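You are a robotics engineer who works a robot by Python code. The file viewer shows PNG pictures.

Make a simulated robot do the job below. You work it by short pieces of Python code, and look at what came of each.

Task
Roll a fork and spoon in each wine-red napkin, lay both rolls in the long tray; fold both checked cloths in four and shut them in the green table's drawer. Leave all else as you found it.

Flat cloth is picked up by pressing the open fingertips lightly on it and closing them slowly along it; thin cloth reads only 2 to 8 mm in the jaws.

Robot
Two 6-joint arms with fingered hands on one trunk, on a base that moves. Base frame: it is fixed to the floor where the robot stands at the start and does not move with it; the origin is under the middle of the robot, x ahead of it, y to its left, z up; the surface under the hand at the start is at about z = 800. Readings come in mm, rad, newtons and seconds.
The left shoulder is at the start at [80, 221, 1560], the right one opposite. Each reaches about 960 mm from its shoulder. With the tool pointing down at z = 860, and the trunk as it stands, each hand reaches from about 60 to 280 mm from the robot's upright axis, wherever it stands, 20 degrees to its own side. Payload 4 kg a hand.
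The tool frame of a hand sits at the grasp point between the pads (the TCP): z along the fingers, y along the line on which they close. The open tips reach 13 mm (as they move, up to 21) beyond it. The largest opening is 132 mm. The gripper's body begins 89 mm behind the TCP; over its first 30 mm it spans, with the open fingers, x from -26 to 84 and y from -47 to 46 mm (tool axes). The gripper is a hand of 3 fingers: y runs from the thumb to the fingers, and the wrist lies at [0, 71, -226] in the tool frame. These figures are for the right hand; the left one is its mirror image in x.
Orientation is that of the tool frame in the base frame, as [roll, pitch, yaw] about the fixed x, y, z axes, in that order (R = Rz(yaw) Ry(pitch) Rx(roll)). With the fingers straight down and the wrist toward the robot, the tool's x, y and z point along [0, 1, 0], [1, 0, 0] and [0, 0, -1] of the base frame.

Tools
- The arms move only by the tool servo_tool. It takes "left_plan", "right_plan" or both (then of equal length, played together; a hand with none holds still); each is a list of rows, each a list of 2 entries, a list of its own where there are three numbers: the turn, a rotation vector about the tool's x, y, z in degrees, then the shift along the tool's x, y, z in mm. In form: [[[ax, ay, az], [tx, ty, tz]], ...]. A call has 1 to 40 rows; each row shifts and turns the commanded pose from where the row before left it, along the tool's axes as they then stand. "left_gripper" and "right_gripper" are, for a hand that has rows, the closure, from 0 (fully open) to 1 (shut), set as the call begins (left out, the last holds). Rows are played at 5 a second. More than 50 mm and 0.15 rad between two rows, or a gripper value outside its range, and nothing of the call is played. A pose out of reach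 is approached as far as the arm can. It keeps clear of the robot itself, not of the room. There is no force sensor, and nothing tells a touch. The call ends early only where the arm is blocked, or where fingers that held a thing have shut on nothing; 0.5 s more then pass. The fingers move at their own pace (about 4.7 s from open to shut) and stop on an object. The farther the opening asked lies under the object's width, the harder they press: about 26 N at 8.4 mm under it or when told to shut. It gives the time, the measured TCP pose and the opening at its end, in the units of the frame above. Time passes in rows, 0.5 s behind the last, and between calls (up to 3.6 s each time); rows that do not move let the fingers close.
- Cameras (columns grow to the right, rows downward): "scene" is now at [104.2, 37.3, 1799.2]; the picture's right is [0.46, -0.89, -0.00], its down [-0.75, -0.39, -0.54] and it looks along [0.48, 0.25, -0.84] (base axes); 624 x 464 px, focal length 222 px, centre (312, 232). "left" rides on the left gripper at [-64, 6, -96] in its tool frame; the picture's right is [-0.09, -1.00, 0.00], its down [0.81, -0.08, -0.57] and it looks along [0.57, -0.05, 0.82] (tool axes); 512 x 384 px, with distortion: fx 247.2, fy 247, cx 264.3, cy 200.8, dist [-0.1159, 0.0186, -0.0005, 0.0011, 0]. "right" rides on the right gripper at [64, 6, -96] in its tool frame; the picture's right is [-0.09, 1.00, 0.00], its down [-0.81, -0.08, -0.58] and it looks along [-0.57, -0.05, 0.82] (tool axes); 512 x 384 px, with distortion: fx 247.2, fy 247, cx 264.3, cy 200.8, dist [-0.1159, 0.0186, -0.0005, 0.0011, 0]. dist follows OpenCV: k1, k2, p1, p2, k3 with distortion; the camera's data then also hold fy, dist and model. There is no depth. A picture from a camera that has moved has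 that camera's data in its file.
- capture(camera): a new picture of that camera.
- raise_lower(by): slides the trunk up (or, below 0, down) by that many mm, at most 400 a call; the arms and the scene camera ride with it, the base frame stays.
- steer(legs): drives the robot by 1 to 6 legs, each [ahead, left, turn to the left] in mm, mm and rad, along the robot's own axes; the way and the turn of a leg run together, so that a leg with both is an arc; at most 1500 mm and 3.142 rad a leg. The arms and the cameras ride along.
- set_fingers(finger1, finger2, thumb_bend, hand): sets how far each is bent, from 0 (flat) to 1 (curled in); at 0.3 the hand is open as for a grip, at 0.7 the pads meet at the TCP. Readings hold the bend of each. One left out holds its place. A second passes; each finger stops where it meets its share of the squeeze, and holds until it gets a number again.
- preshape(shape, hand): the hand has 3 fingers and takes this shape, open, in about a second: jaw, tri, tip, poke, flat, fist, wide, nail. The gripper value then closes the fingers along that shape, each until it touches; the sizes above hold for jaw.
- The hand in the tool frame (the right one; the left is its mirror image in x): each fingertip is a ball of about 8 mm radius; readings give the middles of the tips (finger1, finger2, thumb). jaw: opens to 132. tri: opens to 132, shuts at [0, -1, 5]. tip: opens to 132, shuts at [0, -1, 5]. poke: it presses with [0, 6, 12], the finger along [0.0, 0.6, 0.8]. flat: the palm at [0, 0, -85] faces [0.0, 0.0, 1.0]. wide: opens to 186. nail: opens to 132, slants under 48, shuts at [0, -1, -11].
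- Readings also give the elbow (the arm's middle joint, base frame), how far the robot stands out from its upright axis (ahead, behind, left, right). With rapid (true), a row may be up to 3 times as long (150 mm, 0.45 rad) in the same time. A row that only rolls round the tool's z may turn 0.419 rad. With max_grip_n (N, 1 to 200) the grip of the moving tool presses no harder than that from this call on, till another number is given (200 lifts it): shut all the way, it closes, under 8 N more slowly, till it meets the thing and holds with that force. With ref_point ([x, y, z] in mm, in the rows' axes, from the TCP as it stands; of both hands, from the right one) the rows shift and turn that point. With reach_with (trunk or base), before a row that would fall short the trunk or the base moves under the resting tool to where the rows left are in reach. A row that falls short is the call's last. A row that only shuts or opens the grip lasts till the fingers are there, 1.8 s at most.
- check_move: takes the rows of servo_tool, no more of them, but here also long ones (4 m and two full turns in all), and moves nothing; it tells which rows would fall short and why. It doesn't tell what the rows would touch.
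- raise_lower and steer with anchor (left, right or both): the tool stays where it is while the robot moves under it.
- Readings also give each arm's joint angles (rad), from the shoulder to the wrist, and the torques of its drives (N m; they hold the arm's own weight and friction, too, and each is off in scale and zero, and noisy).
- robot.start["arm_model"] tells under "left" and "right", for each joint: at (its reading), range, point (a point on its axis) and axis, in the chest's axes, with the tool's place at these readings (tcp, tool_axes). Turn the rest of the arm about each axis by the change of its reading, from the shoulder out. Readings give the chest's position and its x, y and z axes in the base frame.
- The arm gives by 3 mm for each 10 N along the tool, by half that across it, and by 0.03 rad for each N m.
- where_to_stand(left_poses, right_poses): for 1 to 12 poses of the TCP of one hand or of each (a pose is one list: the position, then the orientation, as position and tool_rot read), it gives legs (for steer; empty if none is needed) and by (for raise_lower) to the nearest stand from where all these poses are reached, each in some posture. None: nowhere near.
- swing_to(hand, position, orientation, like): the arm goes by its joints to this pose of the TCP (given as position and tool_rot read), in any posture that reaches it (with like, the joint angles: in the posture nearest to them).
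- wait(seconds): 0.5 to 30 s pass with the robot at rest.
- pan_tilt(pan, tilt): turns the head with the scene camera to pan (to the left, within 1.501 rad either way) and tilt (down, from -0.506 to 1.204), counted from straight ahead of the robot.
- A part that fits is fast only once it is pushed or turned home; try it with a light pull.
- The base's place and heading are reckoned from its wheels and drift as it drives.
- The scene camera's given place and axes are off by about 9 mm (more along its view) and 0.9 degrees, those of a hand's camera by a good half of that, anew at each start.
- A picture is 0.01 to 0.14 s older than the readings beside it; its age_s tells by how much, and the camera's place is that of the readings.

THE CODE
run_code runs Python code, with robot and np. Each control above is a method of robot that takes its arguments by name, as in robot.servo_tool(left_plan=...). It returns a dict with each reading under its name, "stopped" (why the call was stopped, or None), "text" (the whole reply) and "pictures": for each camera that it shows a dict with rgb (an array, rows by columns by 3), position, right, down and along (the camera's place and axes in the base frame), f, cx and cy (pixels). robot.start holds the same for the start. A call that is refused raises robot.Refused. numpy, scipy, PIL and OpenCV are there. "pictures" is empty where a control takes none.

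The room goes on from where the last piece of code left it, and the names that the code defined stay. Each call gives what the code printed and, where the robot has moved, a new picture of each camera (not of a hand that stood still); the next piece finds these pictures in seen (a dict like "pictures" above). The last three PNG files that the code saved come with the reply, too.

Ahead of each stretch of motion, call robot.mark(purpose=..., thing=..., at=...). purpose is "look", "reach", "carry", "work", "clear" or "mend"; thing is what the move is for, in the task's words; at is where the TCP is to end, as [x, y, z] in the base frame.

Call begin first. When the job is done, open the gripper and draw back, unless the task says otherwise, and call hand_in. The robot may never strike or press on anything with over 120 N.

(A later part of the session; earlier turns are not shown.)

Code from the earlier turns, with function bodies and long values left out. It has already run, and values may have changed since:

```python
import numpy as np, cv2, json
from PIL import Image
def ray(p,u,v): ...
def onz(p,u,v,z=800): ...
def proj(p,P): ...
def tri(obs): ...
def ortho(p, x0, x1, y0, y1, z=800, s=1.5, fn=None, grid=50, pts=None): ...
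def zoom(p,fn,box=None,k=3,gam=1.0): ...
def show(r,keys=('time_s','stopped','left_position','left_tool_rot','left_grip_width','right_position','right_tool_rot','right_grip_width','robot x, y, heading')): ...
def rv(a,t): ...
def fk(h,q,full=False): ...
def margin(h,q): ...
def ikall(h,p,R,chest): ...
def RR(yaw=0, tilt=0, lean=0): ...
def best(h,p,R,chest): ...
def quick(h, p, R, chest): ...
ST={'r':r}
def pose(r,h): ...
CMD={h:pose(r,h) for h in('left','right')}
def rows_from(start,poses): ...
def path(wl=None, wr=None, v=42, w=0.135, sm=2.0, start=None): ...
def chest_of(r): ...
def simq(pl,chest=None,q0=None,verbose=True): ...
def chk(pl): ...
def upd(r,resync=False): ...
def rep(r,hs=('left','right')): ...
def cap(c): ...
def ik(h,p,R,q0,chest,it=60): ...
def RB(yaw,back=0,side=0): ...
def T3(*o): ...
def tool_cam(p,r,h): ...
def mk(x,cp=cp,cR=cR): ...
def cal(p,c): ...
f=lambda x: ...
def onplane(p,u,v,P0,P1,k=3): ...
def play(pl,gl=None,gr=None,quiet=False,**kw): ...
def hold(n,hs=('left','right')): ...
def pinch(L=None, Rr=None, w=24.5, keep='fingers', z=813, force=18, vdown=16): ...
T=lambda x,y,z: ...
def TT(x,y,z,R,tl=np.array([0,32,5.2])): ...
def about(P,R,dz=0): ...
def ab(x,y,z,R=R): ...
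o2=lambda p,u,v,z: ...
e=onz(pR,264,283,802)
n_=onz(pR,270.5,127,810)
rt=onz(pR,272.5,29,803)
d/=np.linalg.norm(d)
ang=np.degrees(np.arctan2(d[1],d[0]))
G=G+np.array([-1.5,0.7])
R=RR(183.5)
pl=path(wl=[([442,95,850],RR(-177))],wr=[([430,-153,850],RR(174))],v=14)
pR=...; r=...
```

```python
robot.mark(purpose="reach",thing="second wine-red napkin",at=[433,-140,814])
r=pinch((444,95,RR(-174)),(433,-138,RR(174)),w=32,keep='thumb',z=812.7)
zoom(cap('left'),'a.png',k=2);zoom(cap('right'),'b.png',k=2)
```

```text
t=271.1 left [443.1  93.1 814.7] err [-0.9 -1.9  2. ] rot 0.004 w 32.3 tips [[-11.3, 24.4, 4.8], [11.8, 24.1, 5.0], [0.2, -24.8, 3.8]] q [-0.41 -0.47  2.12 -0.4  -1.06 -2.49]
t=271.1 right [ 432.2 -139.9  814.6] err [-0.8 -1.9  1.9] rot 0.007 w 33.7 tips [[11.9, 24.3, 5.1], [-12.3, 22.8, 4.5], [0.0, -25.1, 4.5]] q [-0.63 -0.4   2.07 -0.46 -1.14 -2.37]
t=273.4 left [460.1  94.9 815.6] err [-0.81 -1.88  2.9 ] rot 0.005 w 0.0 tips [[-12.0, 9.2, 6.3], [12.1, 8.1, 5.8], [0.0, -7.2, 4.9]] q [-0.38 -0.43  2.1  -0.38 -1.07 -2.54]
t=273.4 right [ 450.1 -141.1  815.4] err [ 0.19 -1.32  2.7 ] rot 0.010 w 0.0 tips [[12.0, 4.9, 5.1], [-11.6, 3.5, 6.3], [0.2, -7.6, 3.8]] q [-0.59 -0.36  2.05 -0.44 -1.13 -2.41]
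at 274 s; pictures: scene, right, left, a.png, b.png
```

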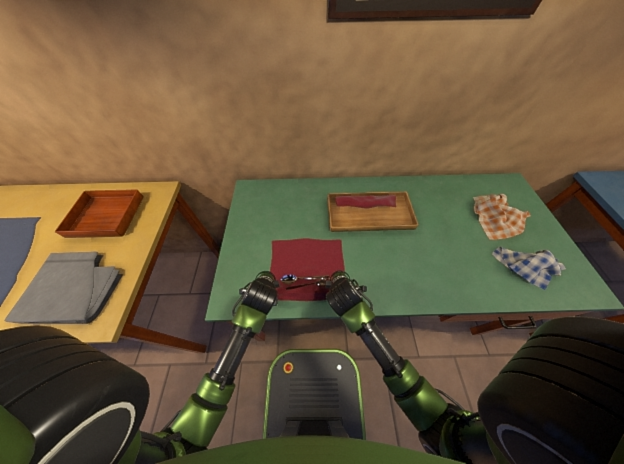

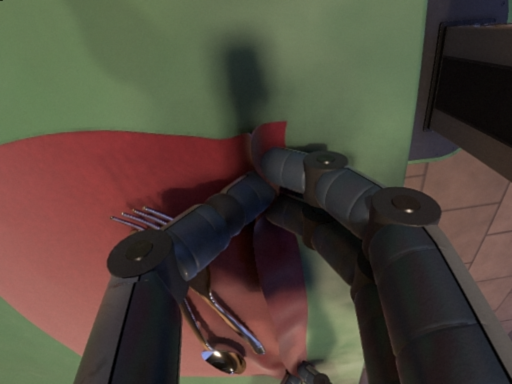

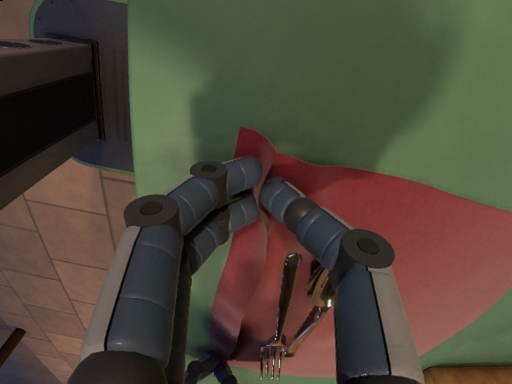

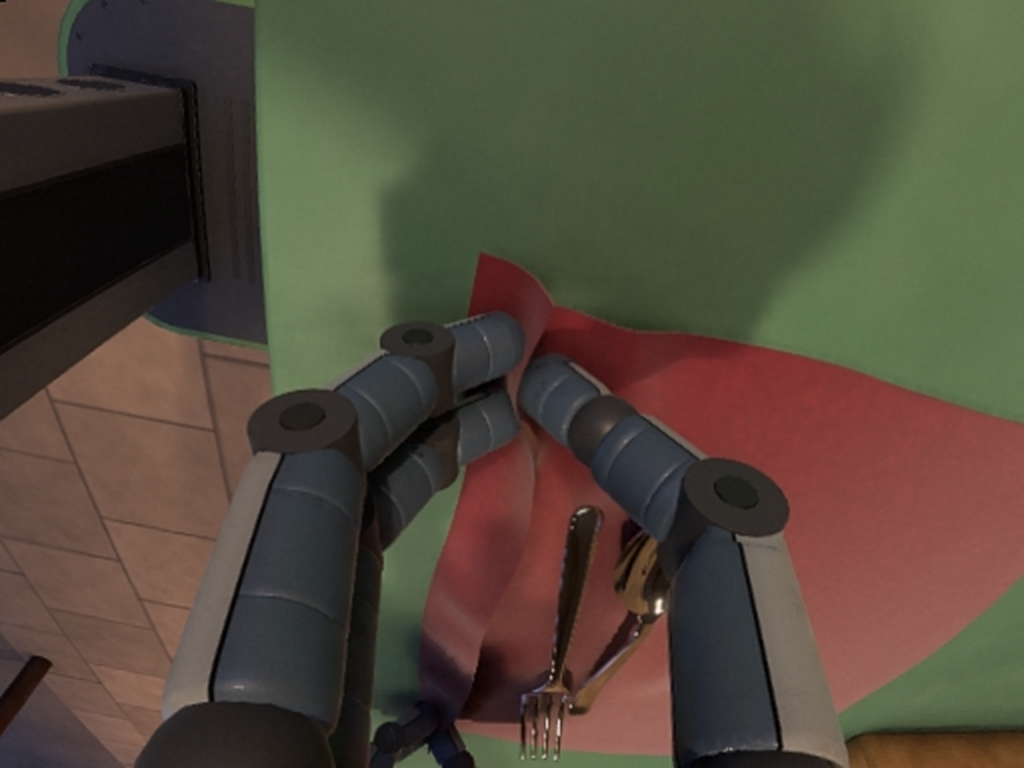

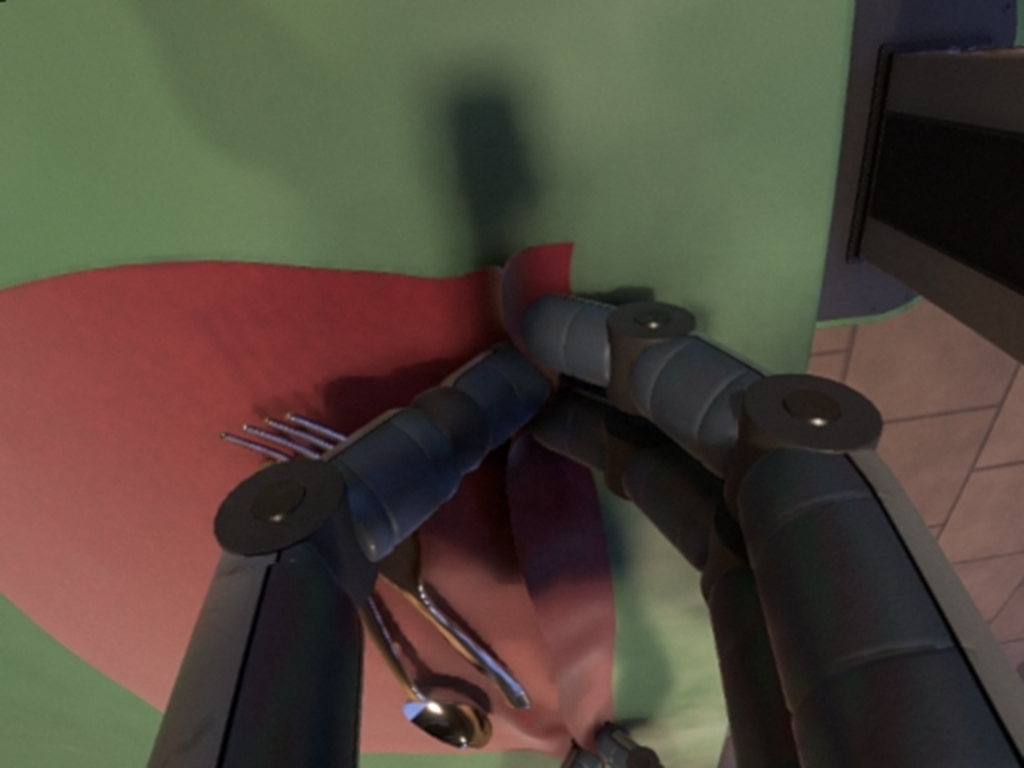

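```python
print(CMD)
ps=cap('scene'); pL=cap('left'); pR=cap('right')
zoom(ps,'s.png',k=2); zoom(pL,'l.png',k=2); zoom(pR,'r.png',k=2)
```

```text
{'left': (array([460.91,  96.78, 812.7 ]), array([[ 0.1 , -0.99,  0.  ],
       [-0.99, -0.1 ,  0.  ],
       [ 0.  ,  0.  , -1.  ]])), 'right': (array([ 449.91, -139.78,  812.7 ]), array([[-0.1 , -0.99,  0.  ],
       [-0.99,  0.1 ,  0.  ],
       [ 0.  ,  0.  , -1.  ]]))}
at 274 s; pictures: s.png, l.png, r.png
```

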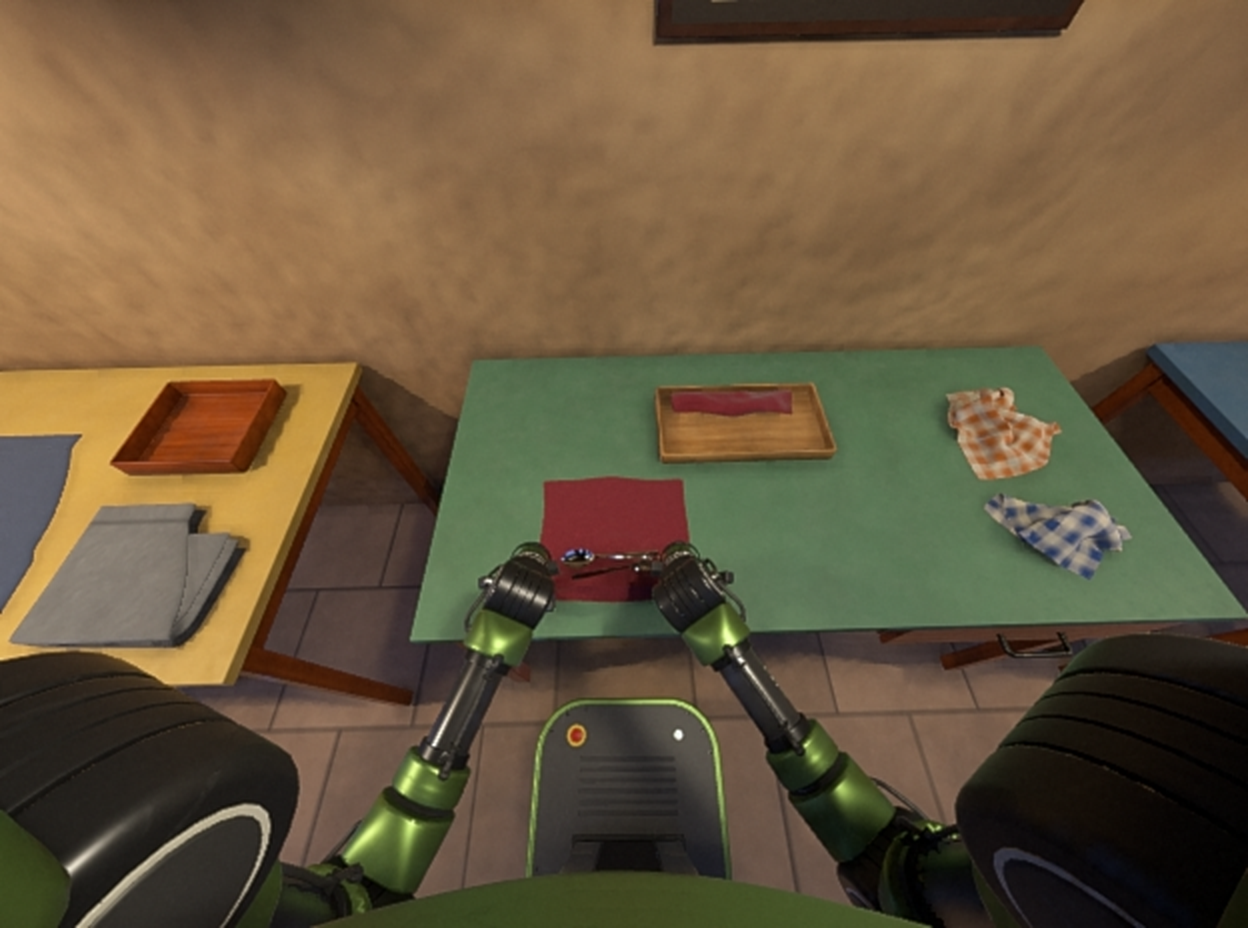

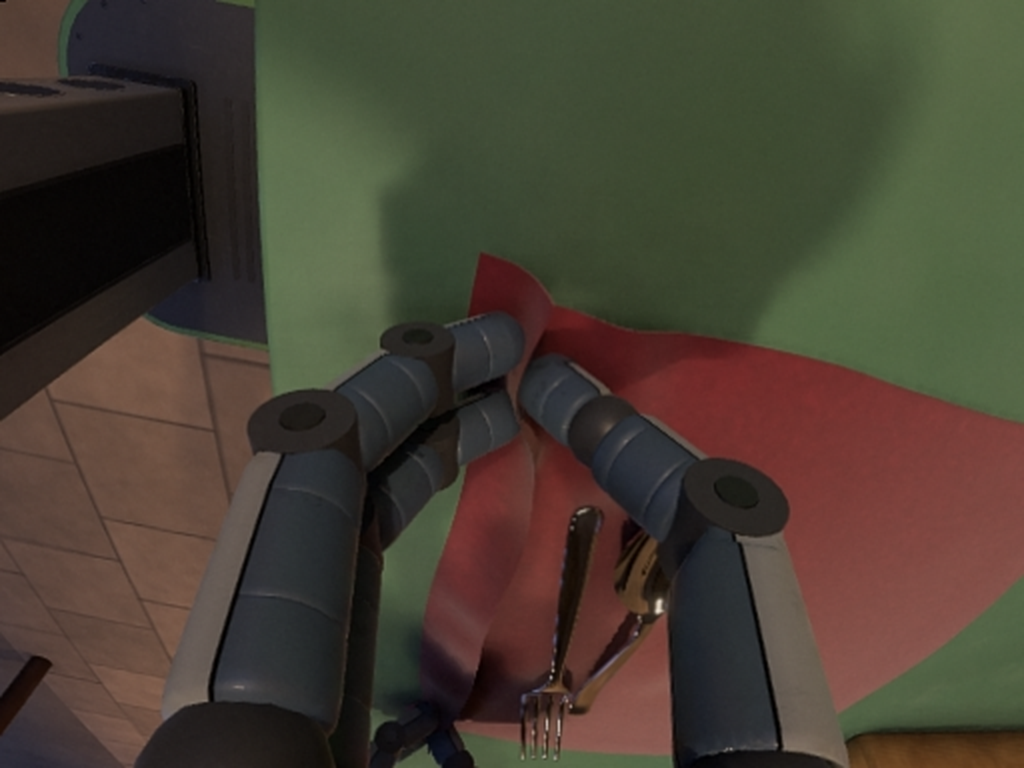

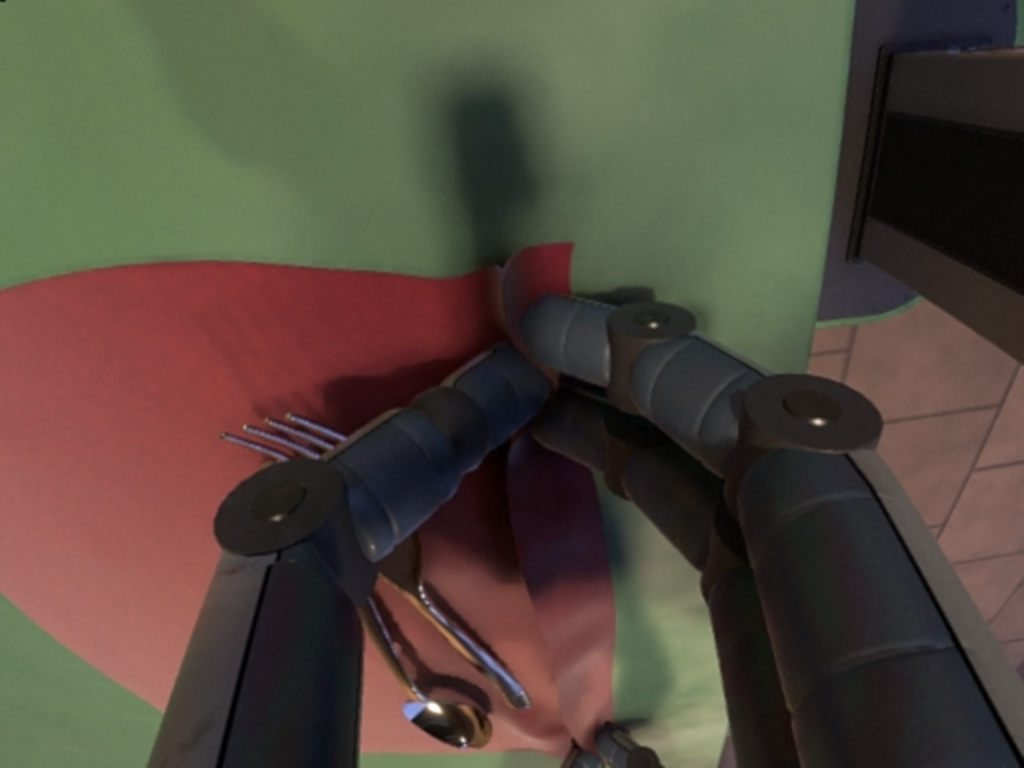

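```python
robot.mark(purpose='work',thing='wine-red napkin (second): near flap over fork and spoon',at=[545,101,826])
wl=[([463,96,832],RR(-174,-2)),([485,100,846],RR(-174,-7)),([520,102,840],RR(-174,-12)),([545,101,826],RR(-174,-14))]
wr=[([455,-146,832],RR(174,-2)),([480,-150,848],RR(174,-7)),([515,-153,843],RR(174,-12)),([538,-154,834],RR(174,-14))]
pl=path(wl,wr,v=11); simq(pl)
if chk(pl): r=play(pl)
ps=cap('scene'); pL=cap('left'); pR=cap('right')
zoom(ps,'s.png',box=(230,200,400,330),k=6); zoom(pL,'l.png',k=2); zoom(pR,'r.png',k=2)
```

```text
left 13 rows maxerr 0.001 min [-0.35 -0.42  1.84 -0.35 -1.36 -2.82] max [-0.17 -0.06  2.12 -0.14 -1.07 -2.57] maxstep 0.05
right 13 rows maxerr 0.001 min [-0.59 -0.34  1.81 -0.44 -1.39 -2.74] max [-0.34 -0.01  2.06 -0.18 -1.15 -2.42] maxstep 0.05
check: every row is in reach
t=276.8 left [544.9  95.3 827.3] err [-0.1 -5.7  1.3] rot 0.009 w 0.0 tips [[-12.0, 7.6, 6.1], [12.1, 8.1, 5.8], [0.0, -7.2, 4.9]] q [-0.19 -0.07  1.86 -0.14 -1.36 -2.81]
t=276.8 right [ 538.7 -152.7  834.1] err [0.7 1.3 0.1] rot 0.017 w 0.0 tips [[12.1, 3.8, 4.9], [-11.9, 4.6, 4.6], [-0.2, -6.3, 4.3]] q [-0.34 -0.02  1.83 -0.17 -1.38 -2.74]
at 277 s; pictures: scene, right, left, s.png, l.png, r.png
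```

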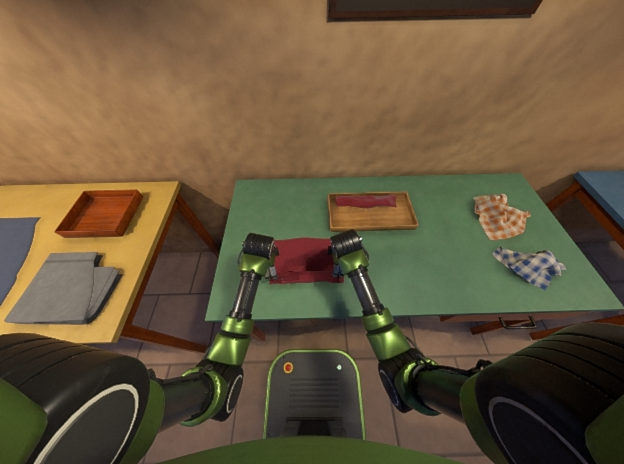

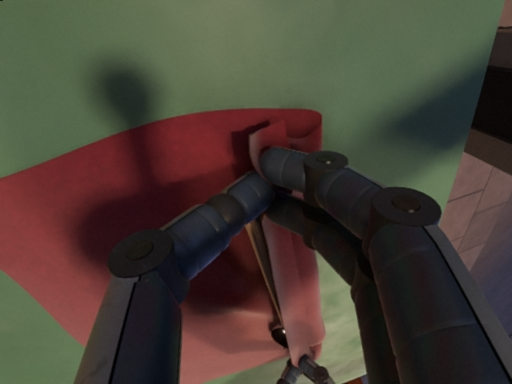

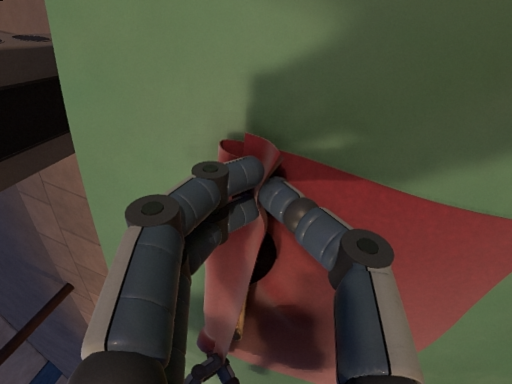

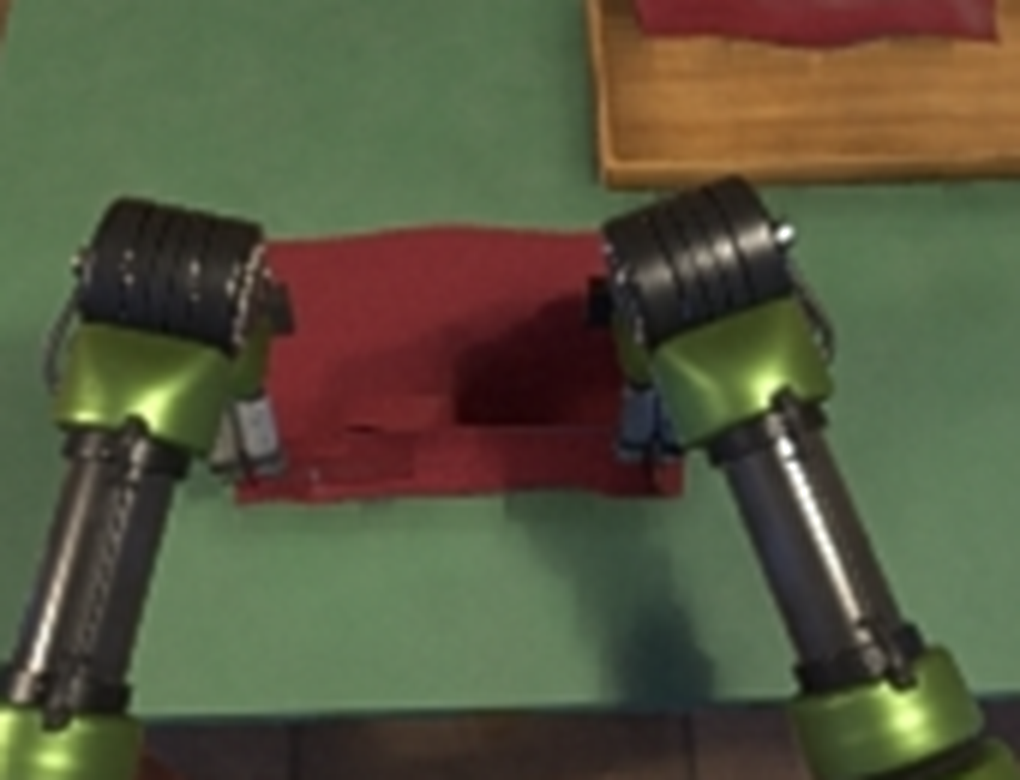

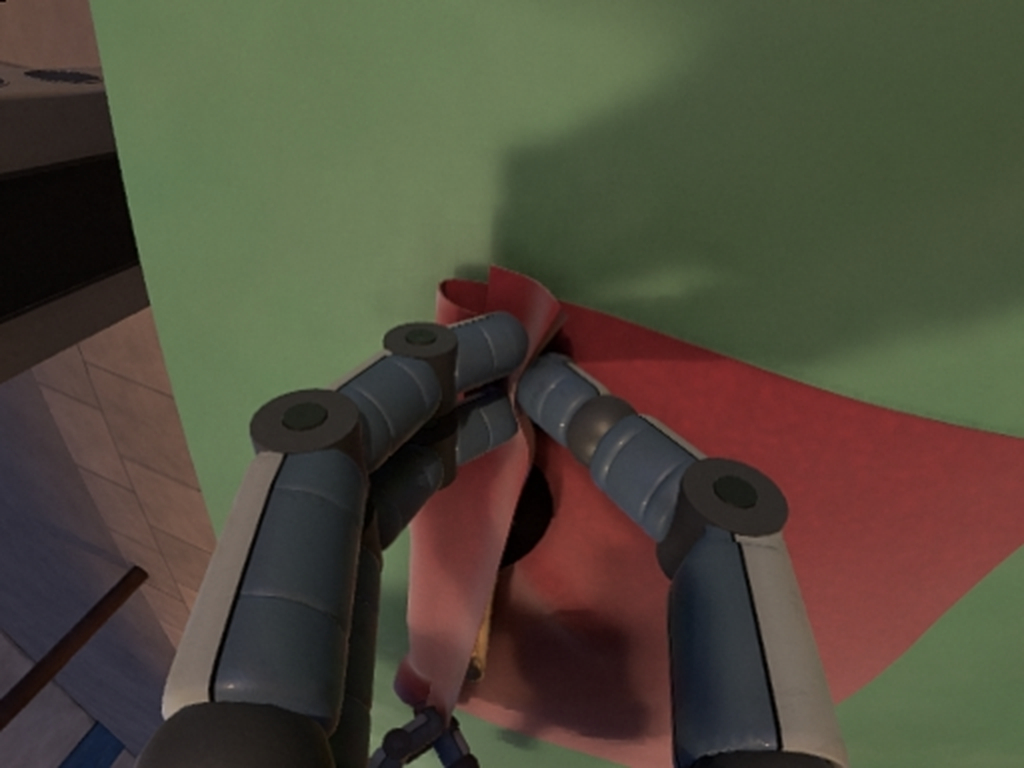

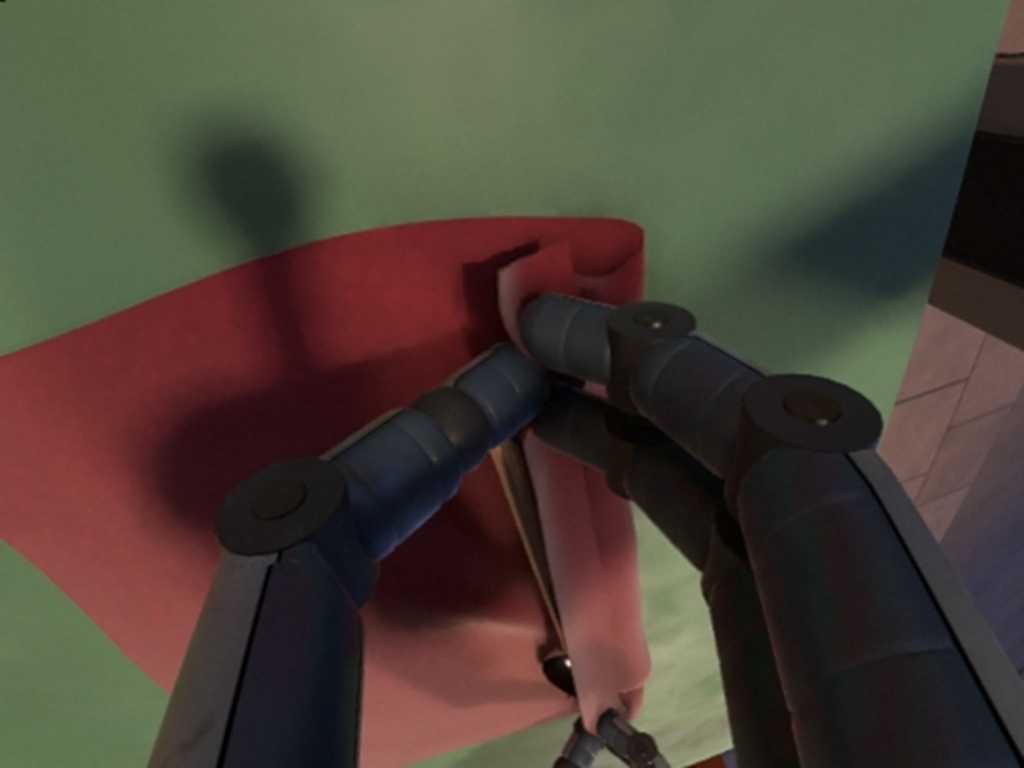

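```python
cL=cal(pL,'left'); cR=cal(pR,'right')
print('R crease',o2(cR,643,235,807), o2(cR,648,660,807), 'spoon handle',o2(cR,505,450,806),'bowl',o2(cR,545,670,808))
print('L crease',o2(cL,440,290,807), o2(cL,410,560,807),'bowl',o2(cL,552,510,810))
a=ortho(cL,420,740,-220,160,z=803,s=2,fn='ol.png'); b=ortho(cR,420,740,-220,160,z=803,s=2,fn='or.png')
```

```text
R crease [ 500.3  -170.63  807.  ] [507.25  67.59 807.  ] spoon handle [ 549.82 -113.37  806.  ] bowl [562.71  35.66 808.  ]
L crease [512.43 107.48 807.  ] [508.28 -22.68 807.  ] bowl [560.42  40.44 810.  ]
at 277 s; pictures: ol.png, or.png
```

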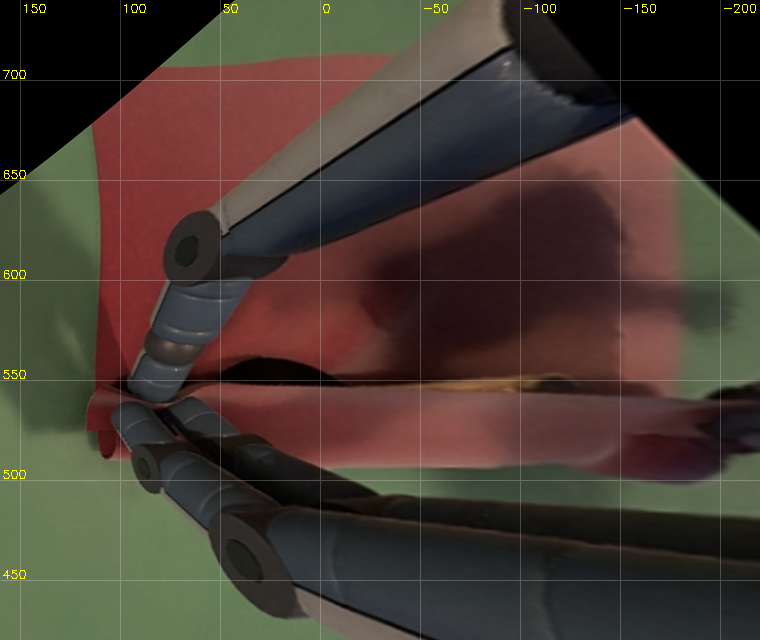

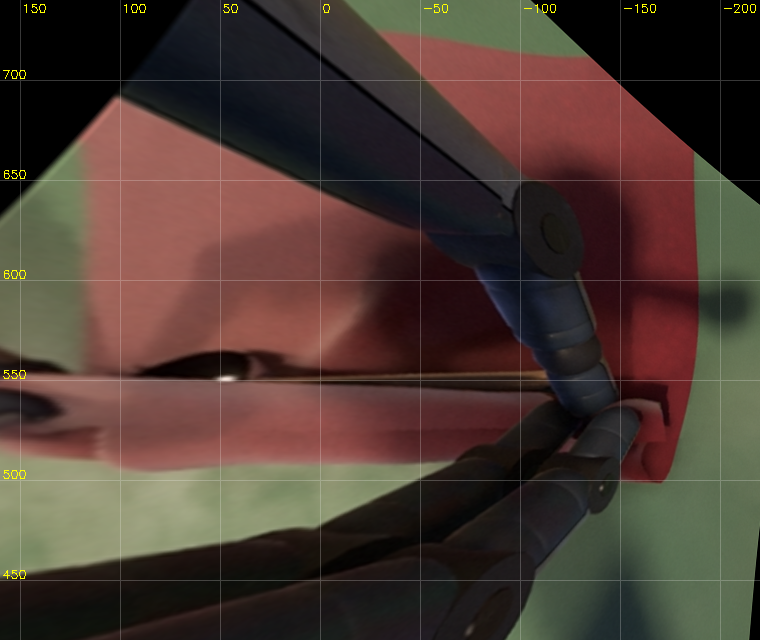

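```python
robot.mark(purpose='work',thing='wine-red napkin (second): near flap over fork and spoon',at=[566,97,826])
wl=[([556,98,828],RR(-174,-14)),([567,96,826],RR(-174,-14))]
wr=[([550,-153,834],RR(174,-14)),([561,-153,832],RR(174,-14))]
pl=path(wl,wr,v=8,sm=1); simq(pl)
r=play(pl)
pL=cap('left'); pR=cap('right')
cL=cal(pL,'left'); cR=cal(pR,'right')
a=ortho(cL,450,740,-220,160,z=805,s=2); b=ortho(cR,450,740,-220,160,z=805,s=2)
Image.fromarray(np.vstack([a,b])).save('o.png')
zoom(pL,'l.png',k=2); zoom(pR,'r.png',k=2)
```

```text
left 4 rows maxerr 0.001 min [-0.18 -0.06  1.78 -0.14 -1.36 -2.82] max [-0.18 -0.01  1.84 -0.14 -1.35 -2.82] maxstep 0.02
right 4 rows maxerr 0.001 min [-0.34 -0.    1.74 -0.18 -1.39 -2.75] max [-0.33  0.05  1.8  -0.17 -1.37 -2.74] maxstep 0.03
t=278.1 left [566.2  92.3 826.5] err [-0.8 -3.7  0.5] rot 0.004 w 0.0 tips [[-12.0, 7.6, 6.1], [12.1, 8.1, 5.8], [0.0, -7.2, 4.9]] q [-0.19 -0.01  1.8  -0.15 -1.36 -2.81]
t=278.1 right [ 561.2 -153.   831.4] err [ 0.2  0.  -0.6] rot 0.009 w 0.0 tips [[12.1, 3.8, 4.9], [-11.9, 4.6, 4.6], [0.2, -6.9, 3.4]] q [-0.33  0.04  1.76 -0.16 -1.37 -2.75]
at 278 s; pictures: scene, right, left, o.png, l.png, r.png
```

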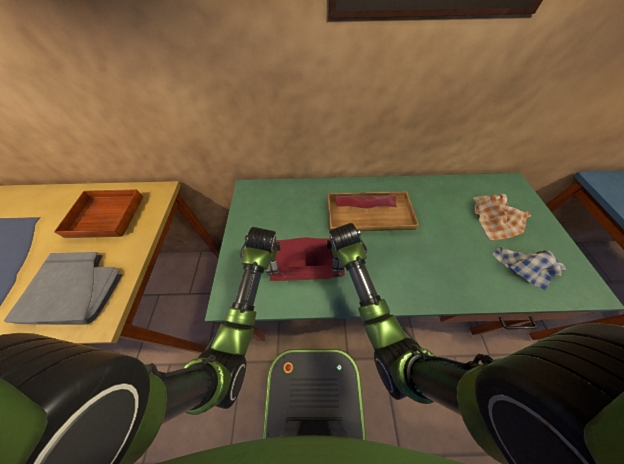

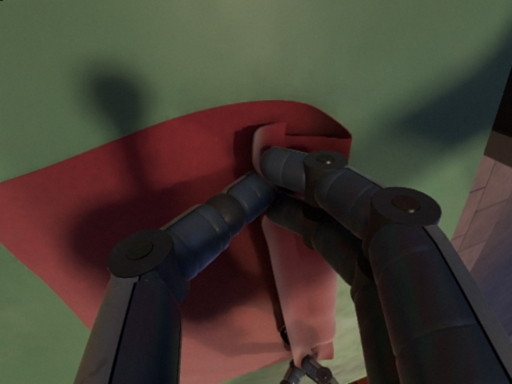

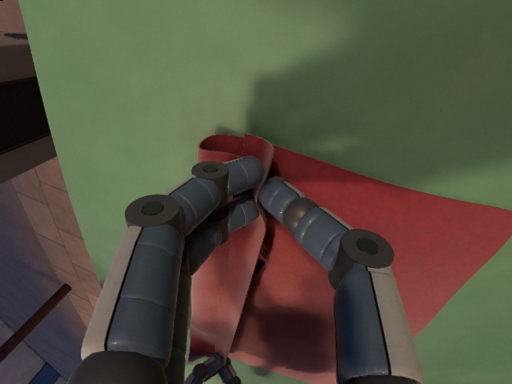

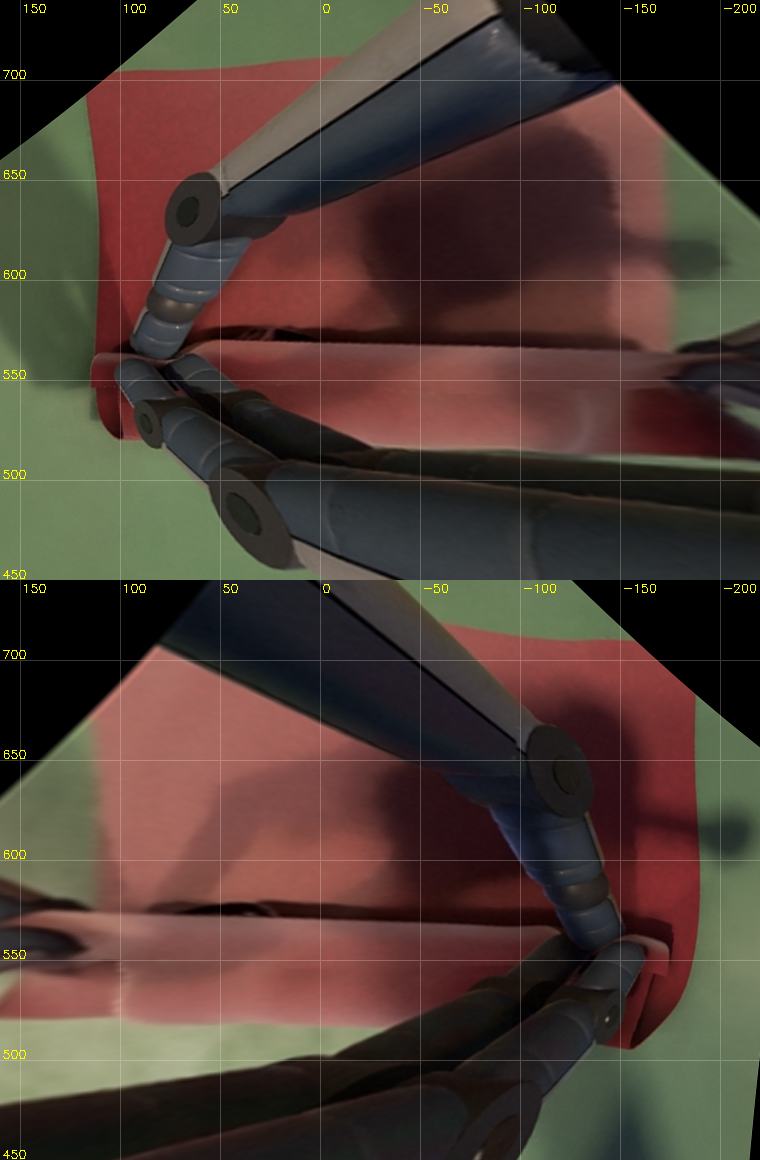

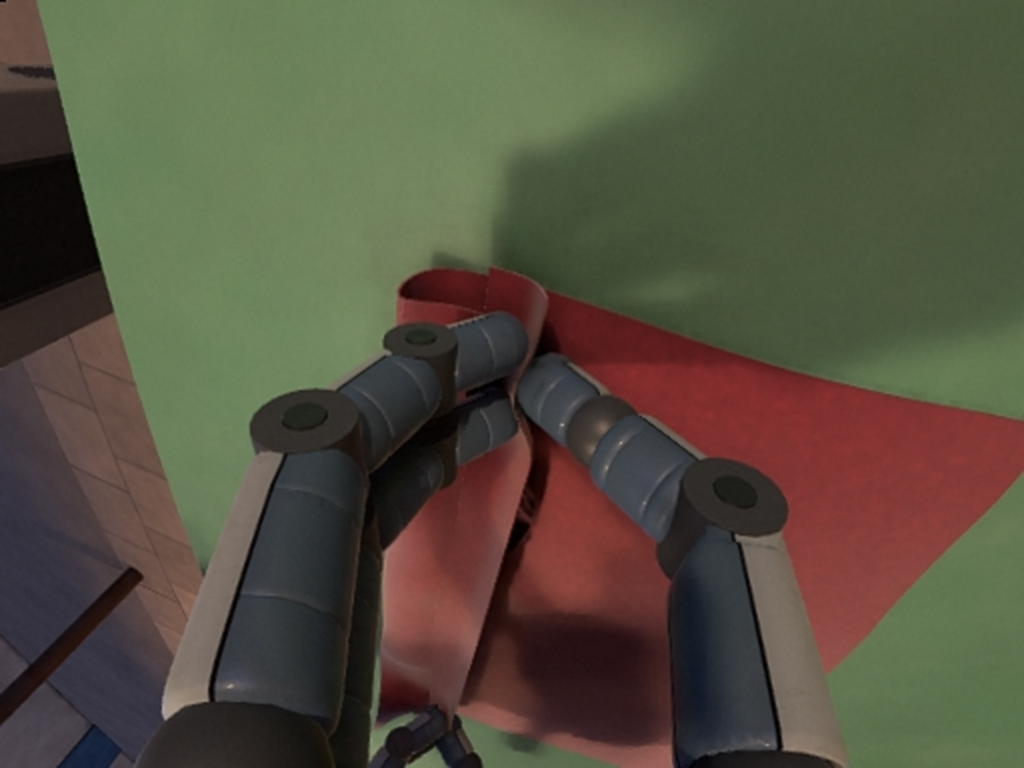

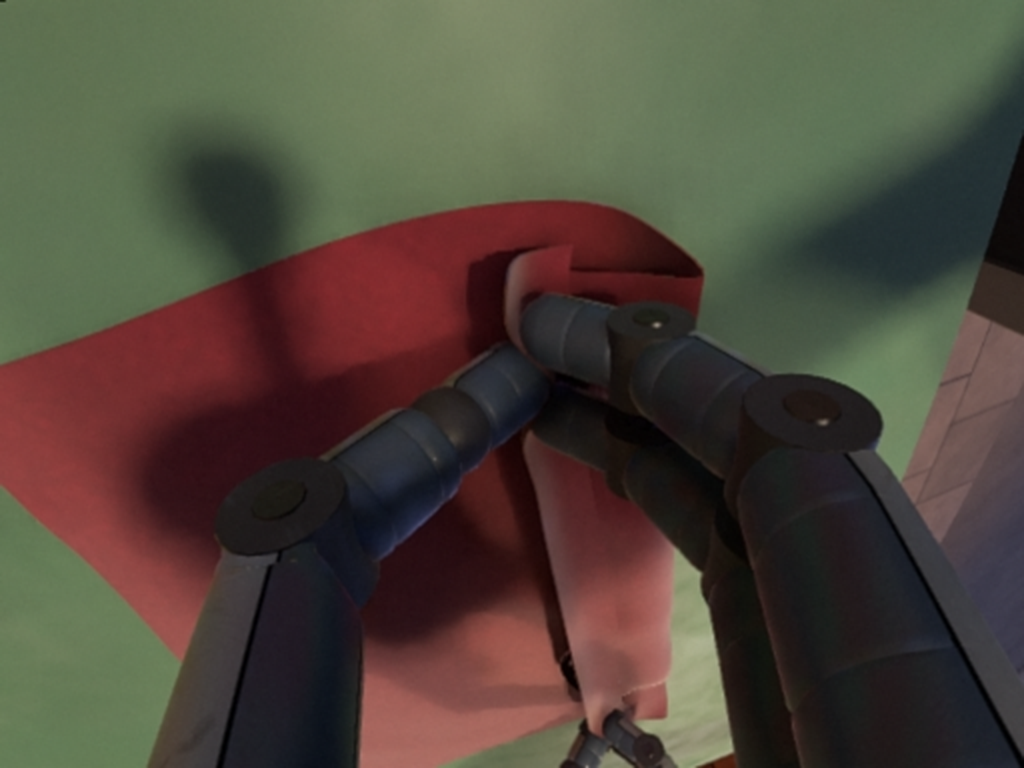

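```python
robot.mark(purpose='reach',thing='wine-red napkin (second): far edge',at=[676,85,845])
pl0=hold(4)
wl=[([569,94,848],RR(-174,-12),14),([620,89,862],RR(-177,-5)),([672,85,846],RR(-180,0))]
wr=[([563,-153,854],RR(174,-12),14),([618,-153,864],RR(177,-5)),([670,-153,848],RR(180,0))]
p1=path(wl,wr,v=30)
pl={h:pl0[h]+p1[h] for h in p1}; simq(pl)
if chk(pl): r=play(pl,gl=.755,gr=.755)
pL=cap('left'); pR=cap('right')
cL=cal(pL,'left'); cR=cal(pR,'right')
a=ortho(cL,480,780,-220,160,z=802,s=2); b=ortho(cR,480,780,-240,140,z=802,s=2)
Image.fromarray(np.vstack([a,b])).save('o.png')
zoom(pL,'l.png',k=2); zoom(pR,'r.png',k=2)
```

```text
left 12 rows maxerr 0.001 min [-0.19 -0.01  1.66 -0.16 -1.36 -2.91] max [-0.17  0.12  1.84 -0.14 -1.1  -2.82] maxstep 0.08
right 12 rows maxerr 0.001 min [-0.33  0.04  1.59 -0.19 -1.39 -2.86] max [-0.3   0.18  1.79 -0.17 -1.1  -2.75] maxstep 0.08
check: every row is in reach
t=281.6 left [671.4  82.8 846.4] err [-0.6 -2.2  0.4] rot 0.003 w 33.0 tips [[-11.4, 24.7, 4.8], [11.5, 23.8, 5.1], [-0.3, -26.1, 4.0]] q [-0.19  0.12  1.68 -0.17 -1.11 -2.9 ]
t=281.6 right [ 669.9 -155.2  846.8] err [-0.1 -2.2 -1.2] rot 0.003 w 33.0 tips [[11.5, 24.5, 4.4], [-12.1, 23.6, 4.8], [0.5, -25.3, 4.0]] q [-0.29  0.17  1.61 -0.18 -1.1  -2.87]
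at 282 s; pictures: scene, right, left, o.png, l.png, r.png
```

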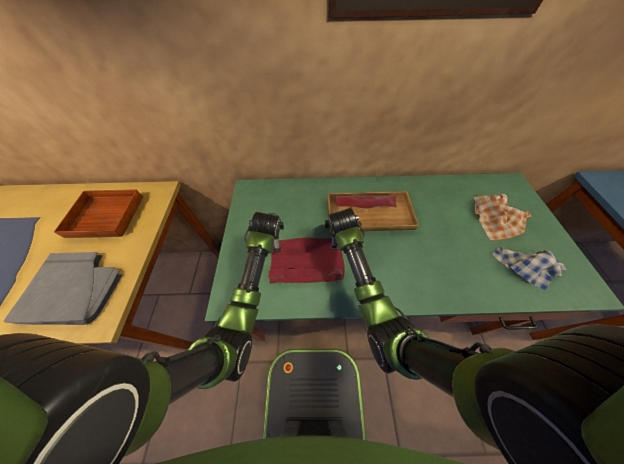

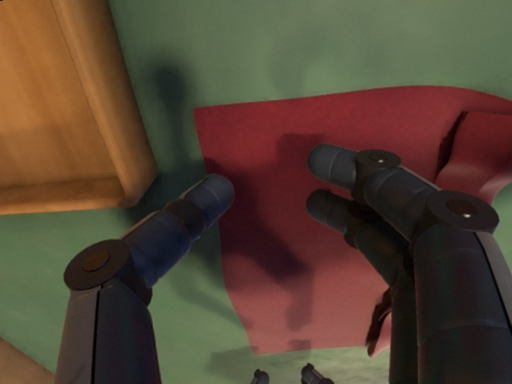

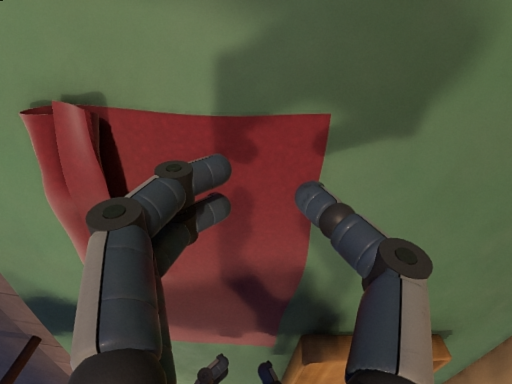

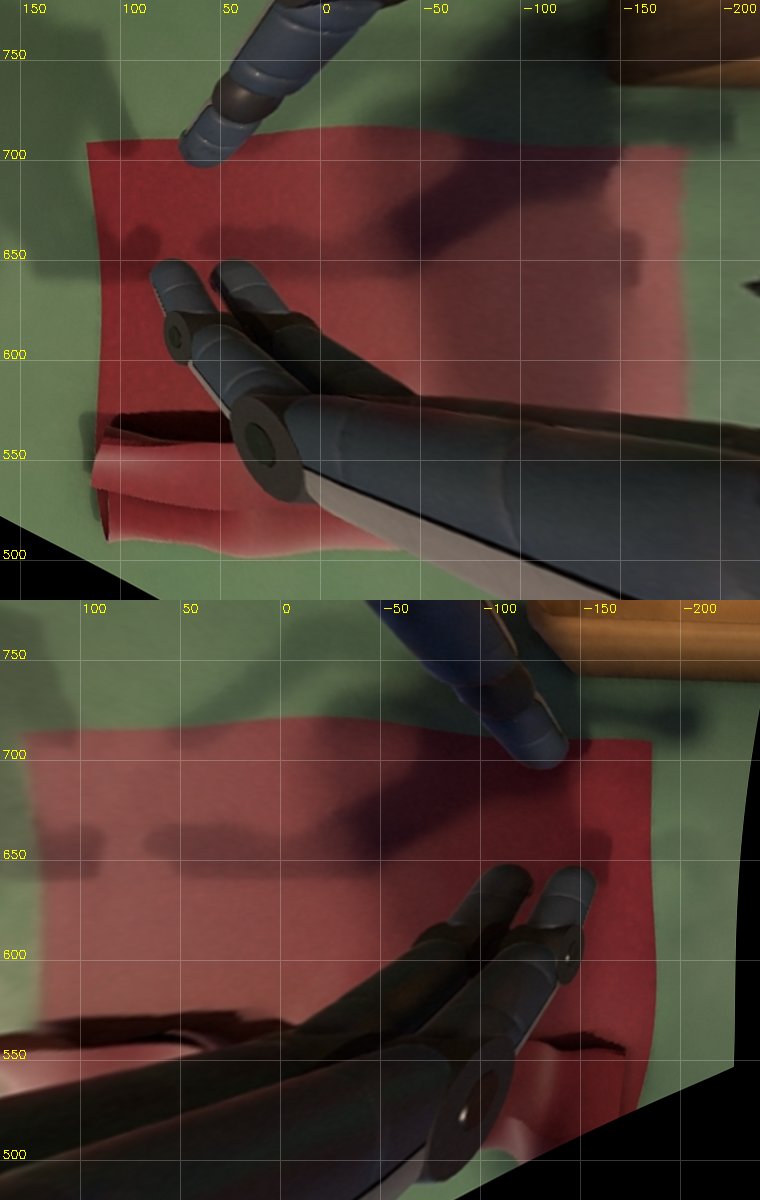

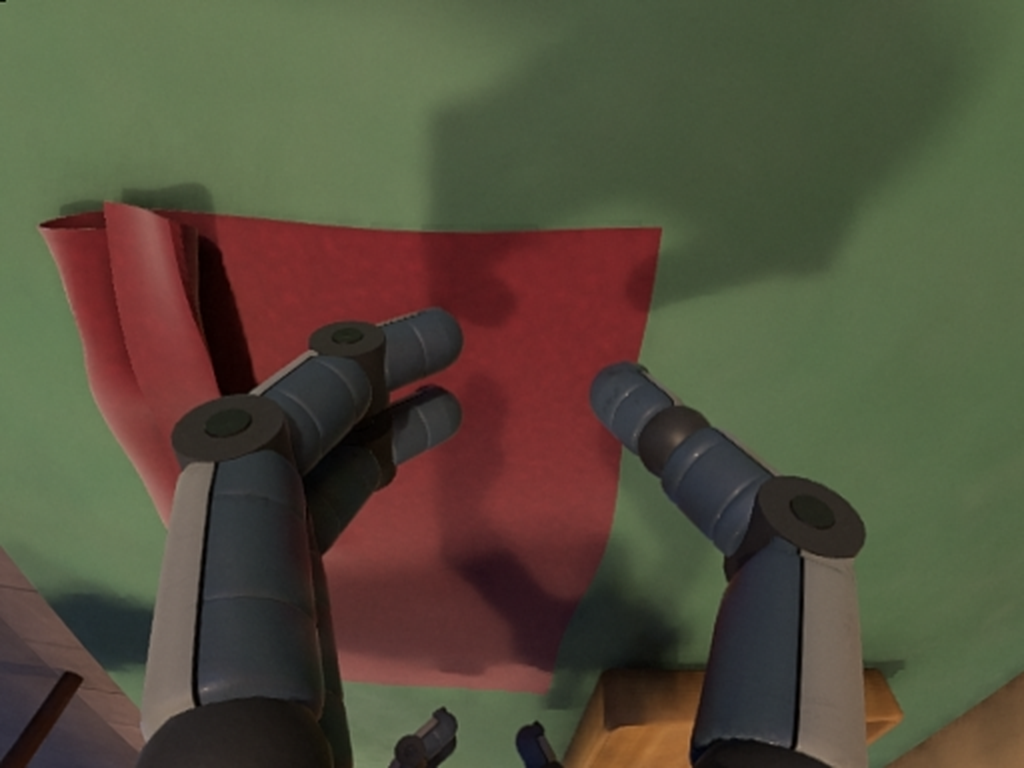

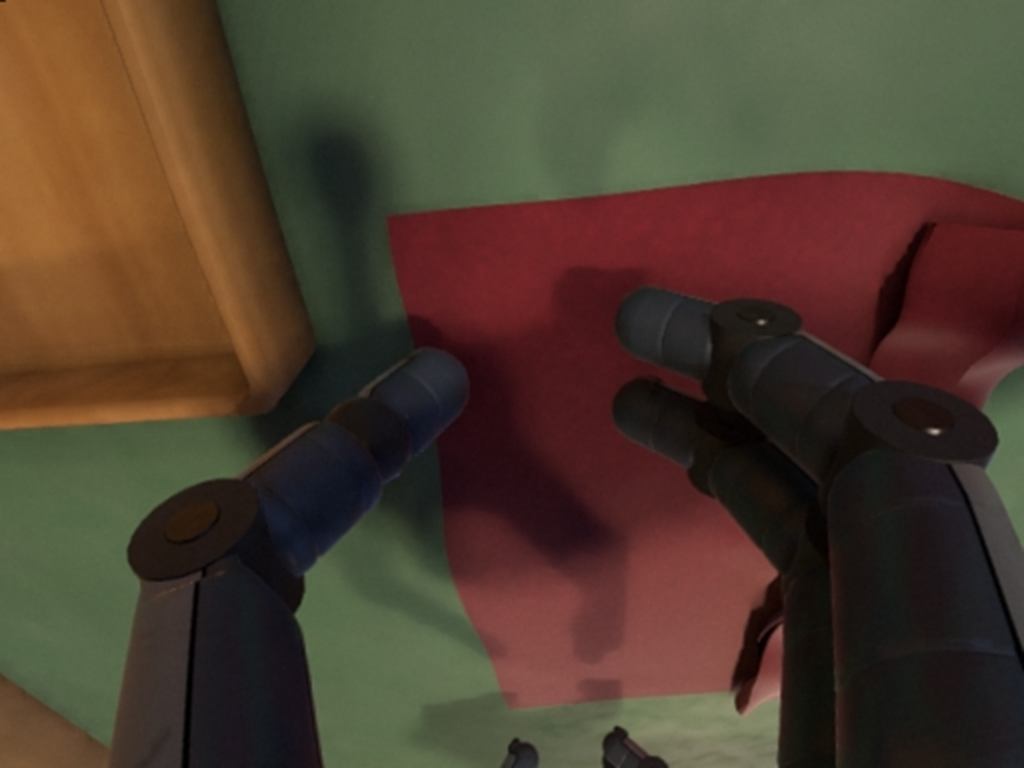

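```python
p,R=pose(ST['r'],'right')
def intool(c,u,v,xt,p,R):
    o,d=ray(c,(u-.5)/2,(v-.5)/2); o=R.T@(o-p); d=R.T@d; return o+d*(xt-o[0])/d[0]
for nm,u,v,xt in(('tip',432,385,0),('ball',370,425,0),('ballout',340,405,0),('out2',245,475,0),('bigjoint',193,520,11),('bigout',130,545,11)):
    print(nm,intool(cR,u,v,xt,p,R).round(1))
print('rim',o2(cR,270,400,830),o2(cR,180,0,830),'foot',o2(cR,315,345,801))
```

```text
tip [  0.  -25.7   4.7]
ball [  0.  -37.1  -9.5]
ballout [  0.  -46.9  -0.8]
out2 [ -0.  -60.1 -23.5]
bigjoint [ 11.  -52.9 -45.6]
bigout [ 11.  -61.3 -50.4]
rim [ 746.35 -147.09  830.  ] [ 730.8  -238.29  830.  ] foot [ 743.26 -148.27  801.  ]
at 282 s; pictures: none, as the robot has not moved
```

```python
robot.mark(purpose='reach',thing='wine-red napkin (second): far edge',at=[679,89,813])
r=pinch(L=(680,90,RR(-180)),Rr=(678,-154,RR(180)),w=32,keep='fingers',z=812.7,force=18)
pL=cap('left'); pR=cap('right')
zoom(pL,'l.png',k=2); zoom(pR,'r.png',k=2)
```

```text
t=283.0 left [679.3  88.3 814.8] err [-0.7 -1.7  2.1] rot 0.007 w 33.0 tips [[-11.4, 24.7, 4.8], [11.5, 23.8, 5.1], [-0.2, -24.7, 3.4]] q [-0.17  0.13  1.57 -0.16 -1.01 -2.9 ]
t=283.0 right [ 678.2 -156.1  814.9] err [ 0.2 -2.1  2.2] rot 0.004 w 33.2 tips [[12.0, 23.5, 4.8], [-12.1, 23.6, 4.8], [0.5, -25.3, 4.0]] q [-0.28  0.18  1.5  -0.18 -1.   -2.85]
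t=285.2 left [663.3  88.  815.5] err [ 0.3 -2.   2.8] rot 0.007 w 0.0 tips [[-11.7, 5.5, 6.9], [11.7, 5.1, 5.7], [0.2, -9.2, 5.3]] q [-0.18  0.09  1.62 -0.17 -1.02 -2.89]
t=285.2 right [ 661.7 -155.4  815.1] err [ 0.7 -1.4  2.4] rot 0.005 w 0.0 tips [[12.5, 3.8, 5.6], [-11.4, 5.0, 5.0], [0.3, -10.0, 4.1]] q [-0.29  0.14  1.55 -0.19 -1.01 -2.84]
at 285 s; pictures: scene, right, left, l.png, r.png
```

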